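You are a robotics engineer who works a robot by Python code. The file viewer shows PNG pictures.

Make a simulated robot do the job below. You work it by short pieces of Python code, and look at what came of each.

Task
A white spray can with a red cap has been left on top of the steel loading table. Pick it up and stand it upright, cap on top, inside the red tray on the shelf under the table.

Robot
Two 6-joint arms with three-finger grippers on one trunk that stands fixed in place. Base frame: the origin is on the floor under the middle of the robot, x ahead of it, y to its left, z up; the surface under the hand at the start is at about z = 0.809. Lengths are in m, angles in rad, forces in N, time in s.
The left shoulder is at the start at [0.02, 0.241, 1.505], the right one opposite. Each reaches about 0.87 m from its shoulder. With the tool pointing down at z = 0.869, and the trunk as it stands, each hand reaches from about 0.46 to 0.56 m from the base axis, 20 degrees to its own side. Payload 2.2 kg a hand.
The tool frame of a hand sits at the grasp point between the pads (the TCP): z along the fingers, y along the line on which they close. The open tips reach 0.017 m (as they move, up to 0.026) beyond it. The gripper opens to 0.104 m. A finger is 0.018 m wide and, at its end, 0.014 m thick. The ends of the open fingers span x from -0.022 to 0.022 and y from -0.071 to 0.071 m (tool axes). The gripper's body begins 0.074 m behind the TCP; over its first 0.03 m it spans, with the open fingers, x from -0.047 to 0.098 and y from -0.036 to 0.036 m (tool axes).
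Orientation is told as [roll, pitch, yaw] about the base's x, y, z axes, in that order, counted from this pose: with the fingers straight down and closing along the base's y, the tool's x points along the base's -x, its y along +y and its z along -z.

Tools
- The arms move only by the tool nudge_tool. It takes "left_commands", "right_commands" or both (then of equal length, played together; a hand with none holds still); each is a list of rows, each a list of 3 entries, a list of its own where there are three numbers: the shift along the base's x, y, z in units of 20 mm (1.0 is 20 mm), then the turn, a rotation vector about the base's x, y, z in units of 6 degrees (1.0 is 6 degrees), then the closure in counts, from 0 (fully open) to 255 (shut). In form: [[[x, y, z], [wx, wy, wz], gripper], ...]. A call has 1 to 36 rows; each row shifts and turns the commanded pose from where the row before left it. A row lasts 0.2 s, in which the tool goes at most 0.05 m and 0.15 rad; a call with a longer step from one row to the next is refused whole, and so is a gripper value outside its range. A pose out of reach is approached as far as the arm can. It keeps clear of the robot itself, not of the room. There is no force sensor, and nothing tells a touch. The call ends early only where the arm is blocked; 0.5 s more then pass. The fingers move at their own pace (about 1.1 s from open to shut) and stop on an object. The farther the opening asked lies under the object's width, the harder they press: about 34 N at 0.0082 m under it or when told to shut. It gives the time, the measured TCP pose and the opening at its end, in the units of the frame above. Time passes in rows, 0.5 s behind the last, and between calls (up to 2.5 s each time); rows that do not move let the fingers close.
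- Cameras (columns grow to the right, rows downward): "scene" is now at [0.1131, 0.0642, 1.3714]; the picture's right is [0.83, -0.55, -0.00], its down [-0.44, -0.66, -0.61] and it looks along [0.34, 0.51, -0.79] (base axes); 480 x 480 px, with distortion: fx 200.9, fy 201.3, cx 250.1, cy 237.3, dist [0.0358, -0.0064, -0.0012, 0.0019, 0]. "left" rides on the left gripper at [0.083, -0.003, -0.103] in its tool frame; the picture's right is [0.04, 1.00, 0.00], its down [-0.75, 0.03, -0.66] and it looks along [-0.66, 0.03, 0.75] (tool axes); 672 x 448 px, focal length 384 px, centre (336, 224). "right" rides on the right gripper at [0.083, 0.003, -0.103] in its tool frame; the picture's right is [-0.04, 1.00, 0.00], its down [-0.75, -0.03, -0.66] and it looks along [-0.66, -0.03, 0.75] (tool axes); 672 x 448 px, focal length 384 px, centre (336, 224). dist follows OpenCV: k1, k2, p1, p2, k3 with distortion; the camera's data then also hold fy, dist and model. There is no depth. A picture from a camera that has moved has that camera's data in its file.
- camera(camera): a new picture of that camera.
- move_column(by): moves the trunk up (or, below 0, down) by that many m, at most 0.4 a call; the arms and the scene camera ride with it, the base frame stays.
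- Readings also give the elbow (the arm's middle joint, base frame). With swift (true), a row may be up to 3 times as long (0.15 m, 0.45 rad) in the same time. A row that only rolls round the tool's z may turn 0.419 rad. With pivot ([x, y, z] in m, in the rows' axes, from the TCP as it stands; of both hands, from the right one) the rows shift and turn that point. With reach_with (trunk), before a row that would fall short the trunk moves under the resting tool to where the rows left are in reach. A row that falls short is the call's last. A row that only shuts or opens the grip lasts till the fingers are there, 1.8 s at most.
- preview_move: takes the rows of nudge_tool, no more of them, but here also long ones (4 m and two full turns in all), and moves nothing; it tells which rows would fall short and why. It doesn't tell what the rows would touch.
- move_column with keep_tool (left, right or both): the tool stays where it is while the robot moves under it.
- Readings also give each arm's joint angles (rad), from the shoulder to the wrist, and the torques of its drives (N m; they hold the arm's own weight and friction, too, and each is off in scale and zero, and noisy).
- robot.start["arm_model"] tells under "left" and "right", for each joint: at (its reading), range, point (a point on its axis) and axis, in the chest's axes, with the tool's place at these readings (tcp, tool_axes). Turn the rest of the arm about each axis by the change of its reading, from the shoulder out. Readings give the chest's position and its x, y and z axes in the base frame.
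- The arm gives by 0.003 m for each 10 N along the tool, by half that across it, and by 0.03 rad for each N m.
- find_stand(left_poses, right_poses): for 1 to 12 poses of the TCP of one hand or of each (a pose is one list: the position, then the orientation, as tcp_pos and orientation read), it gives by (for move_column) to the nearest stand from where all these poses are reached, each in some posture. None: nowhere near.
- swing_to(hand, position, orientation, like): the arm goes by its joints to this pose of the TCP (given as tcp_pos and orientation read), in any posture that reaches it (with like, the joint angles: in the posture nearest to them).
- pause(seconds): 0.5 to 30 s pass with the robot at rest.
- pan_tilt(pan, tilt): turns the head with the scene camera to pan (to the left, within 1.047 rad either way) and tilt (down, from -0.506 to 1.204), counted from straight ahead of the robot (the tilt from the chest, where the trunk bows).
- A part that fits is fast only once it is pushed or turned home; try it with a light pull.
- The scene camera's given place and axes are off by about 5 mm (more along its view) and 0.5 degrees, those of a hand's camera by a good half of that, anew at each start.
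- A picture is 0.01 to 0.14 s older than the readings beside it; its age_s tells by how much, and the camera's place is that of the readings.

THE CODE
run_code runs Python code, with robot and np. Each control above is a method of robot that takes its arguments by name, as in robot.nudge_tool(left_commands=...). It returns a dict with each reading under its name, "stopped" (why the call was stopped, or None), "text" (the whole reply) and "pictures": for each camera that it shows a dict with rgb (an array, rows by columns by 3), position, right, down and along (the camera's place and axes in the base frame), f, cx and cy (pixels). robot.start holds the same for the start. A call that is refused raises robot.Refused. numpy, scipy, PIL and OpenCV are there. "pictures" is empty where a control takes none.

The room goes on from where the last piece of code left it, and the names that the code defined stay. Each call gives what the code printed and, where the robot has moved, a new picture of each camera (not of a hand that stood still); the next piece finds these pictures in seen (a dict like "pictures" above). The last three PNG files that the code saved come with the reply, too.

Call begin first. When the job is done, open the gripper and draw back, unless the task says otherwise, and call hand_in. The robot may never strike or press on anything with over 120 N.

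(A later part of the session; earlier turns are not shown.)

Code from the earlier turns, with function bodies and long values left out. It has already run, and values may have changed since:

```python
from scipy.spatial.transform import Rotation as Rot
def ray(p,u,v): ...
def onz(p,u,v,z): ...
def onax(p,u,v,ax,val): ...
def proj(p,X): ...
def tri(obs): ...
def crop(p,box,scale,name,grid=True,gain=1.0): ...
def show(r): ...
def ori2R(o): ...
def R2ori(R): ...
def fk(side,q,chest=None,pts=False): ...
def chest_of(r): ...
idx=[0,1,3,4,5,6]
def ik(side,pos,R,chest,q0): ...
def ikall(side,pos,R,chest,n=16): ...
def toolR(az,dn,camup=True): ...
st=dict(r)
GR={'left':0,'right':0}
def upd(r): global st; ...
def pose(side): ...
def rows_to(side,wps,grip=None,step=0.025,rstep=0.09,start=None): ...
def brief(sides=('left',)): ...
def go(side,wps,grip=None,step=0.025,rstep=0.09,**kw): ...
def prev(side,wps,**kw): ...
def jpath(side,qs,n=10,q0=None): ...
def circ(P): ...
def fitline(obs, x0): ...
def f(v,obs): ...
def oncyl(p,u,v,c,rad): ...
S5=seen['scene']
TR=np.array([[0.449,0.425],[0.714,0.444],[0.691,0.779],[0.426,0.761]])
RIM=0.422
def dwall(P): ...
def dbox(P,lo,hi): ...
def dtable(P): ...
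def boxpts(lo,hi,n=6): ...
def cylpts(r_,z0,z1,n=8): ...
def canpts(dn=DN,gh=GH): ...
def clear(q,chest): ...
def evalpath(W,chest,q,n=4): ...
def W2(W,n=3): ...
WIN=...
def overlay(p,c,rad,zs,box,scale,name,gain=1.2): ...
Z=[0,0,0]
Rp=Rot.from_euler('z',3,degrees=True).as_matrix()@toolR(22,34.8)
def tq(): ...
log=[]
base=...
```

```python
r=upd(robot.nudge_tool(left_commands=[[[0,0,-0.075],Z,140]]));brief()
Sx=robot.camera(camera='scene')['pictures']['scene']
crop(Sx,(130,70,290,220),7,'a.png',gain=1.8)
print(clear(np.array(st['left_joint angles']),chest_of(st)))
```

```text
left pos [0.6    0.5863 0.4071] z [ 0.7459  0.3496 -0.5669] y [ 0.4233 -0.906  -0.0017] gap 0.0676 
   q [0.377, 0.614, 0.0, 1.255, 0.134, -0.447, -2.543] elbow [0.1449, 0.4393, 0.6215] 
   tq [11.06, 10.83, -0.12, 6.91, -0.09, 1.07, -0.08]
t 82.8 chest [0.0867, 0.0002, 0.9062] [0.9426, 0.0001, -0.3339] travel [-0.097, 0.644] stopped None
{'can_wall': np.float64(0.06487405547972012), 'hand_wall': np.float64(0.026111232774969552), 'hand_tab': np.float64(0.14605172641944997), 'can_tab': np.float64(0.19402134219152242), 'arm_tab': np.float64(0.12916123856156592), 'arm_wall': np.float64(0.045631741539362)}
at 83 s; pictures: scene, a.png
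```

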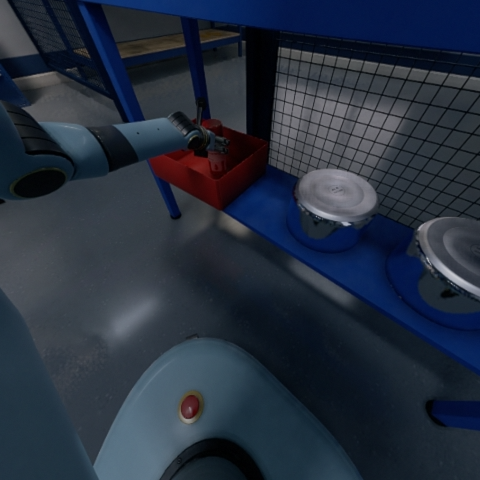

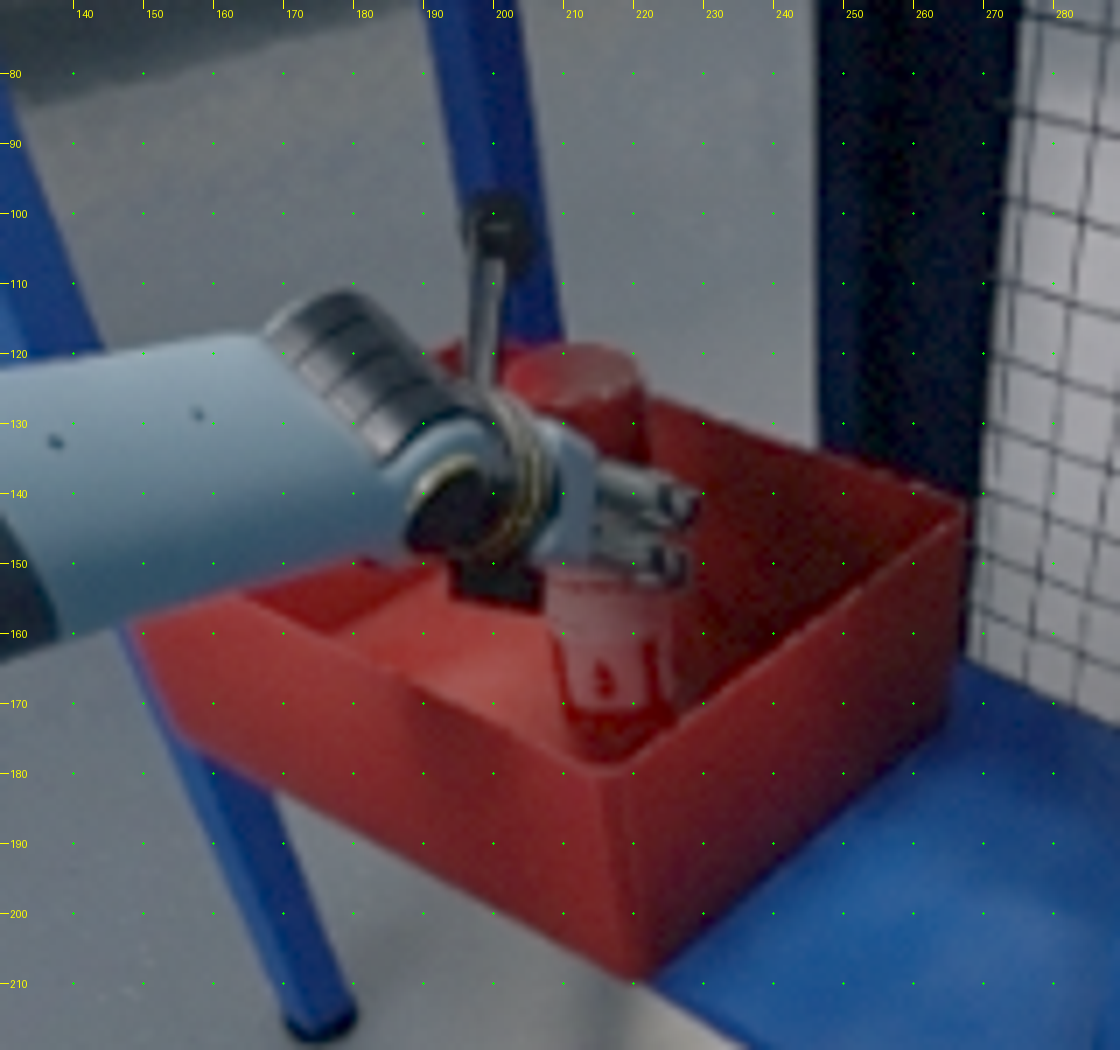

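```python
r=upd(robot.nudge_tool(left_commands=[[Z,Z,g] for g in (112,102,94,86,76,60,30,0)]));GR['left']=0;brief()
P0,R0_=pose('left')
zt=Rp[:,2]
out=[[*P0,25,34.8],[*(P0-0.07*zt+[0,0,0.01]),25,34.8],[0.49,0.53,0.50,28,28],[0.42,0.48,0.535,30,20],[0.33,0.42,0.54,30,20]]
q=st['left_joint angles'];Cc=np.array([0.602,0.588])
for a,b in zip(out[:-1],out[1:]):
    for t in (0.33,0.66,1):
        v=np.array(a)+(np.array(b)-np.array(a))*t;q,e=ik('left',v[:3],toolR(*v[3:]),chest_of(st),q);c_=clear(q,chest_of(st))
        print(np.round(v,3),np.round(q[idx],2),round(e,3),[round(c_[k],3) for k in('hand_wall','hand_tab','arm_tab','arm_wall')])
```

```text
left pos [0.6015 0.5854 0.4057] z [ 0.7447  0.3481 -0.5694] y [ 0.4224 -0.9064 -0.0017] gap 0.1037 
   q [0.382, 0.613, 0.0, 1.248, 0.141, -0.445, -2.555] elbow [0.147, 0.4393, 0.6197] 
   tq [11.29, 12.99, -0.15, 7.44, -0.21, 1.1, 0.01]
t 85.4 chest [0.0869, 0.0003, 0.9061] [0.9425, 0.0, -0.3342] travel [-0.097, 0.644] stopped None
[ 0.584  0.577  0.422 25.    34.8  ] [ 0.3   0.65  1.39  0.11 -0.51 -2.45] 0.0 [np.float64(0.022), np.float64(0.131), np.float64(0.118), np.float64(0.062)]
[ 0.567  0.569  0.439 25.    34.8  ] [ 0.21  0.71  1.51  0.08 -0.57 -2.35] 0.0 [np.float64(0.025), np.float64(0.114), np.float64(0.105), np.float64(0.081)]
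[ 0.549  0.561  0.456 25.    34.8  ] [ 0.13  0.77  1.63  0.05 -0.62 -2.24] 0.0 [np.float64(0.03), np.float64(0.097), np.float64(0.094), np.float64(0.103)]
[ 0.53   0.551  0.47  25.99  32.556] [ 0.03  0.81  1.74 -0.08 -0.65 -2.05] 0.0 [np.float64(0.041), np.float64(0.085), np.float64(0.097), np.float64(0.118)]
[ 0.51   0.541  0.485 26.98  30.312] [-0.07  0.86  1.85 -0.21 -0.7  -1.88] 0.0 [np.float64(0.051), np.float64(0.073), np.float64(0.103), np.float64(0.136)]
[ 0.49  0.53  0.5  28.   28.  ] [-0.16  0.9   1.95 -0.33 -0.77 -1.72] 0.0 [np.float64(0.053), np.float64(0.062), np.float64(0.112), np.float64(0.154)]
[ 0.467  0.514  0.512 28.66  25.36 ] [-0.25  0.92  2.04 -0.47 -0.84 -1.59] 0.0 [np.float64(0.059), np.float64(0.066), np.float64(0.13), np.float64(0.173)]
[ 0.444  0.497  0.523 29.32  22.72 ] [-0.34  0.91  2.13 -0.59 -0.91 -1.51] 0.0 [np.float64(0.071), np.float64(0.071), np.float64(0.149), np.float64(0.193)]
[ 0.42   0.48   0.535 30.    20.   ] [-0.42  0.88  2.2  -0.71 -0.97 -1.46] 0.0 [np.float64(0.083), np.float64(0.078), np.float64(0.17), np.float64(0.215)]
[ 0.39   0.46   0.537 30.    20.   ] [-0.5   0.83  2.27 -0.8  -0.99 -1.45] 0.0 [np.float64(0.087), np.float64(0.101), np.float64(0.196), np.float64(0.242)]
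[ 0.361  0.44   0.538 30.    20.   ] [-0.59  0.75  2.33 -0.89 -0.98 -1.46] 0.0 [np.float64(0.1), np.float64(0.126), np.float64(0.222), np.float64(0.271)]
[ 0.33  0.42  0.54 30.   20.  ] [-0.67  0.63  2.38 -1.   -0.93 -1.48] 0.0 [np.float64(0.124), np.float64(0.154), np.float64(0.25), np.float64(0.301)]
at 85 s; pictures: scene, left
```

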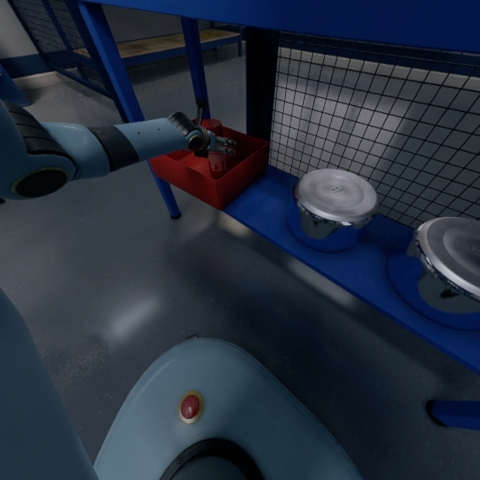

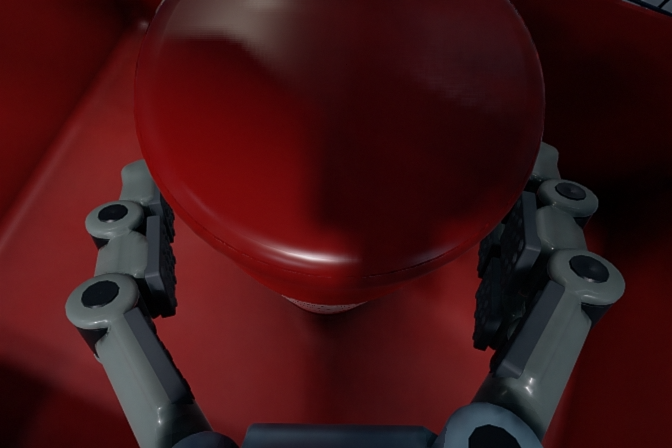

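```python
r=go('left',W2(out[1:3],3),step=0.008,rstep=0.04);brief()
```

```text
left pos [0.4884 0.5316 0.4994] z [ 0.7829  0.4092 -0.4686] y [ 0.4665 -0.8845  0.007 ] gap 0.1037 
   q [-0.173, 0.92, 0.0, 1.946, -0.342, -0.761, -1.686] elbow [0.03, 0.5145, 0.7055] 
   tq [4.92, 11.09, -0.26, 5.99, -0.82, 0.1, 0.04]
t 90.3 chest [0.0869, 0.0003, 0.9061] [0.9425, 0.0, -0.3342] travel [-0.097, 0.644] stopped None
at 90 s; pictures: scene, left
```

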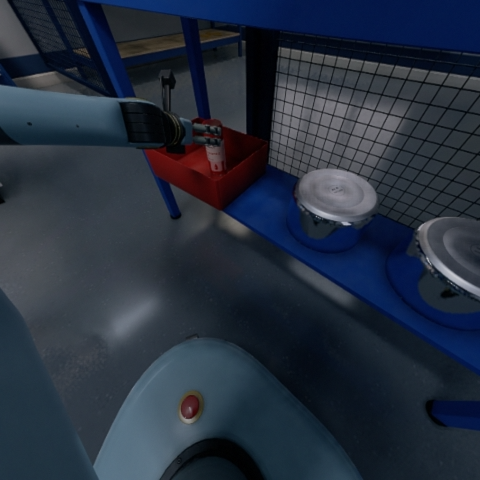

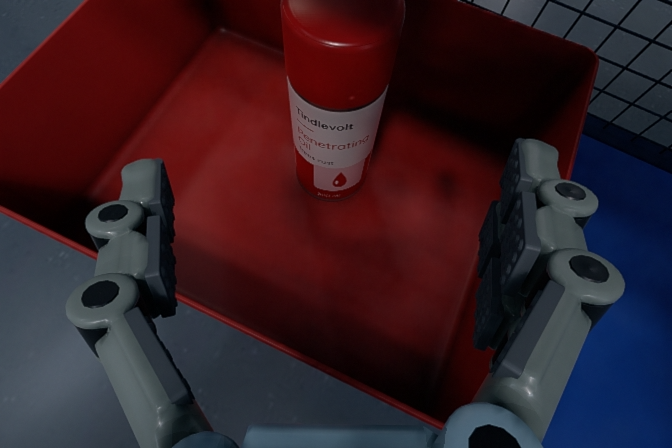

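```python
r=go('left',W2(out[2:],2),step=0.015,rstep=0.04);brief()
upd(robot.pause(seconds=2))
Lf=robot.camera(camera='left')['pictures']['left'];Sf=robot.camera(camera='scene')['pictures']['scene']
overlay(Sf,[0.602,0.587],0.0325,[0.304,0.482],(130,70,290,220),7,'a.png',gain=1.8)
overlay(Lf,[0.602,0.587],0.0325,[0.304,0.431],(60,0,520,300),2.5,'b.png',gain=1.6)
print(proj(Sf,np.c_[TR,np.full(4,RIM)]),proj(S5,np.c_[TR,np.full(4,RIM)]))
```

```text
left pos [0.3297 0.4199 0.5388] z [ 0.8141  0.4681 -0.3436] y [ 0.4964 -0.8681 -0.0065] gap 0.1037 
   q [-0.67, 0.625, 0.0, 2.382, -1.007, -0.929, -1.489] elbow [-0.1126, 0.4411, 0.7268] 
   tq [-2.5, 3.57, -0.49, 7.66, -1.25, -0.12, 0.04]
t 94.6 chest [0.0867, 0.0002, 0.9061] [0.9426, 0.0, -0.3341] travel [-0.097, 0.644] stopped None
[[214.647  179.9503]
 [267.3396 140.897 ]
 [196.6557 115.9339]
 [138.9413 142.7416]] [[214.6265 179.8265]
 [267.348  140.7777]
 [196.6341 115.8216]
 [138.8873 142.6205]]
at 97 s; pictures: scene, left, a.png, b.png
```

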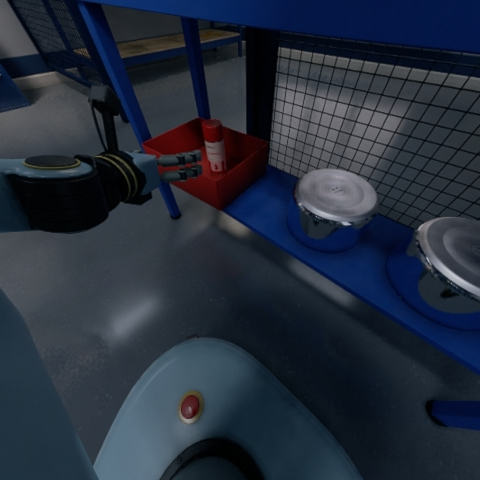

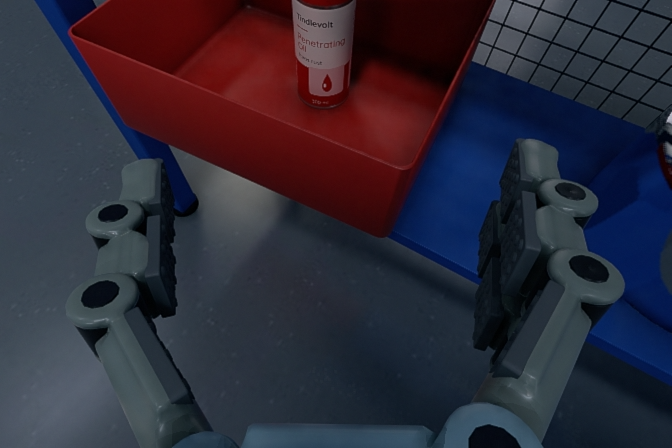

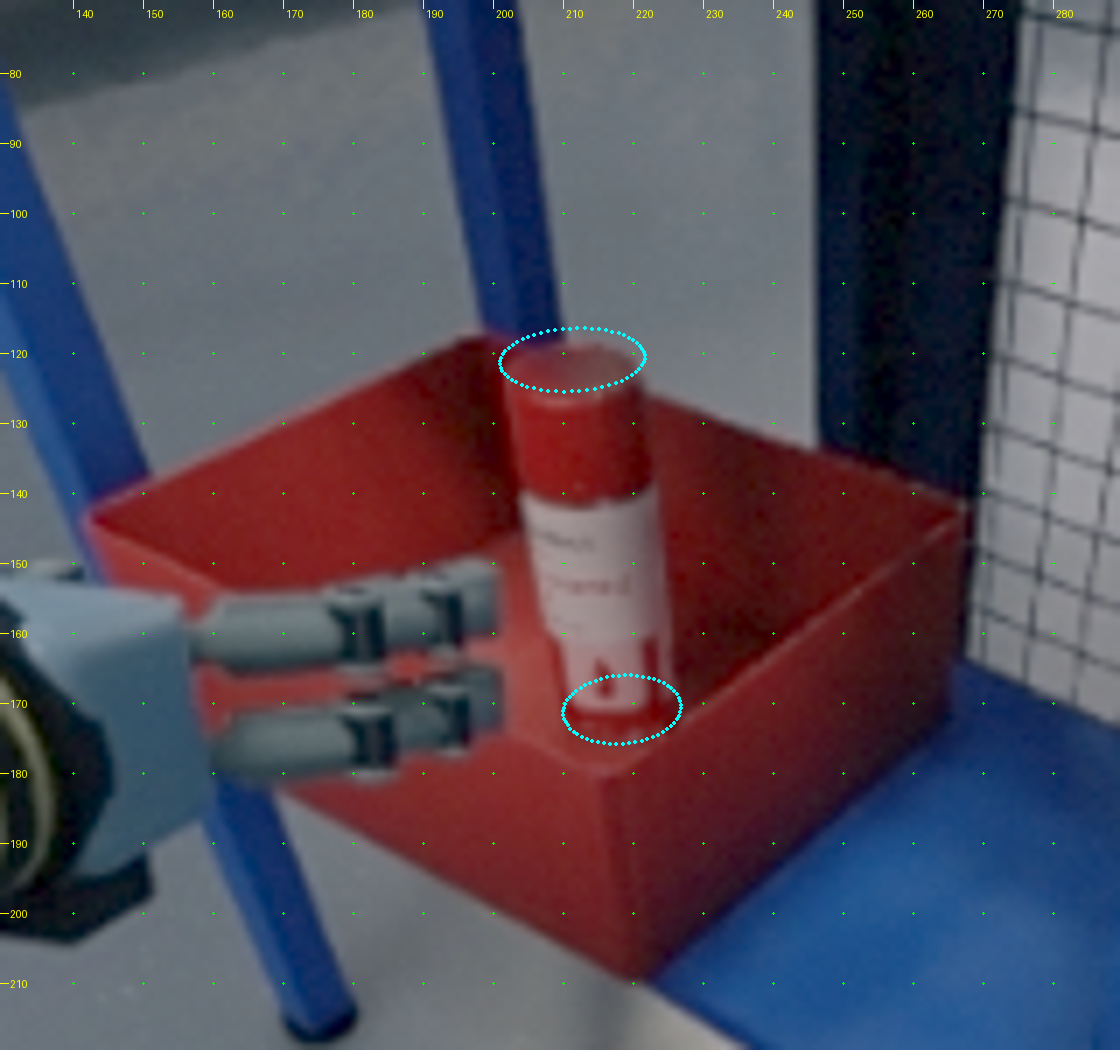

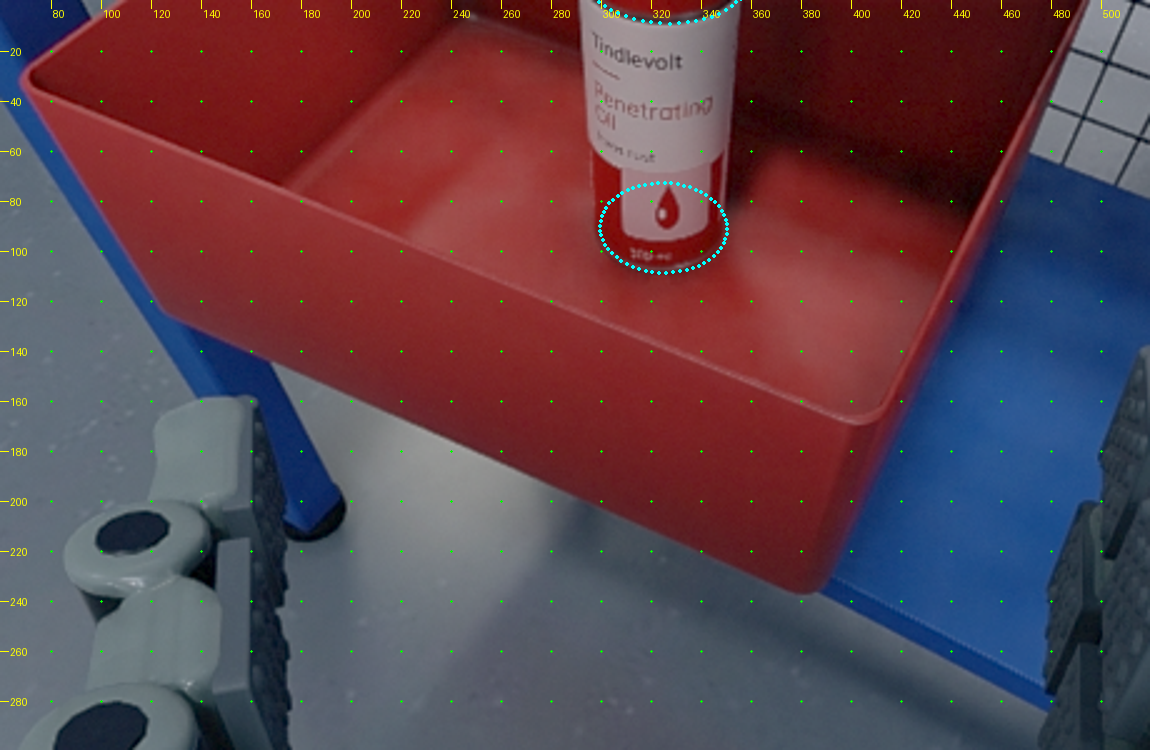

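Request:
hand_in()

```text
Handed in.
```

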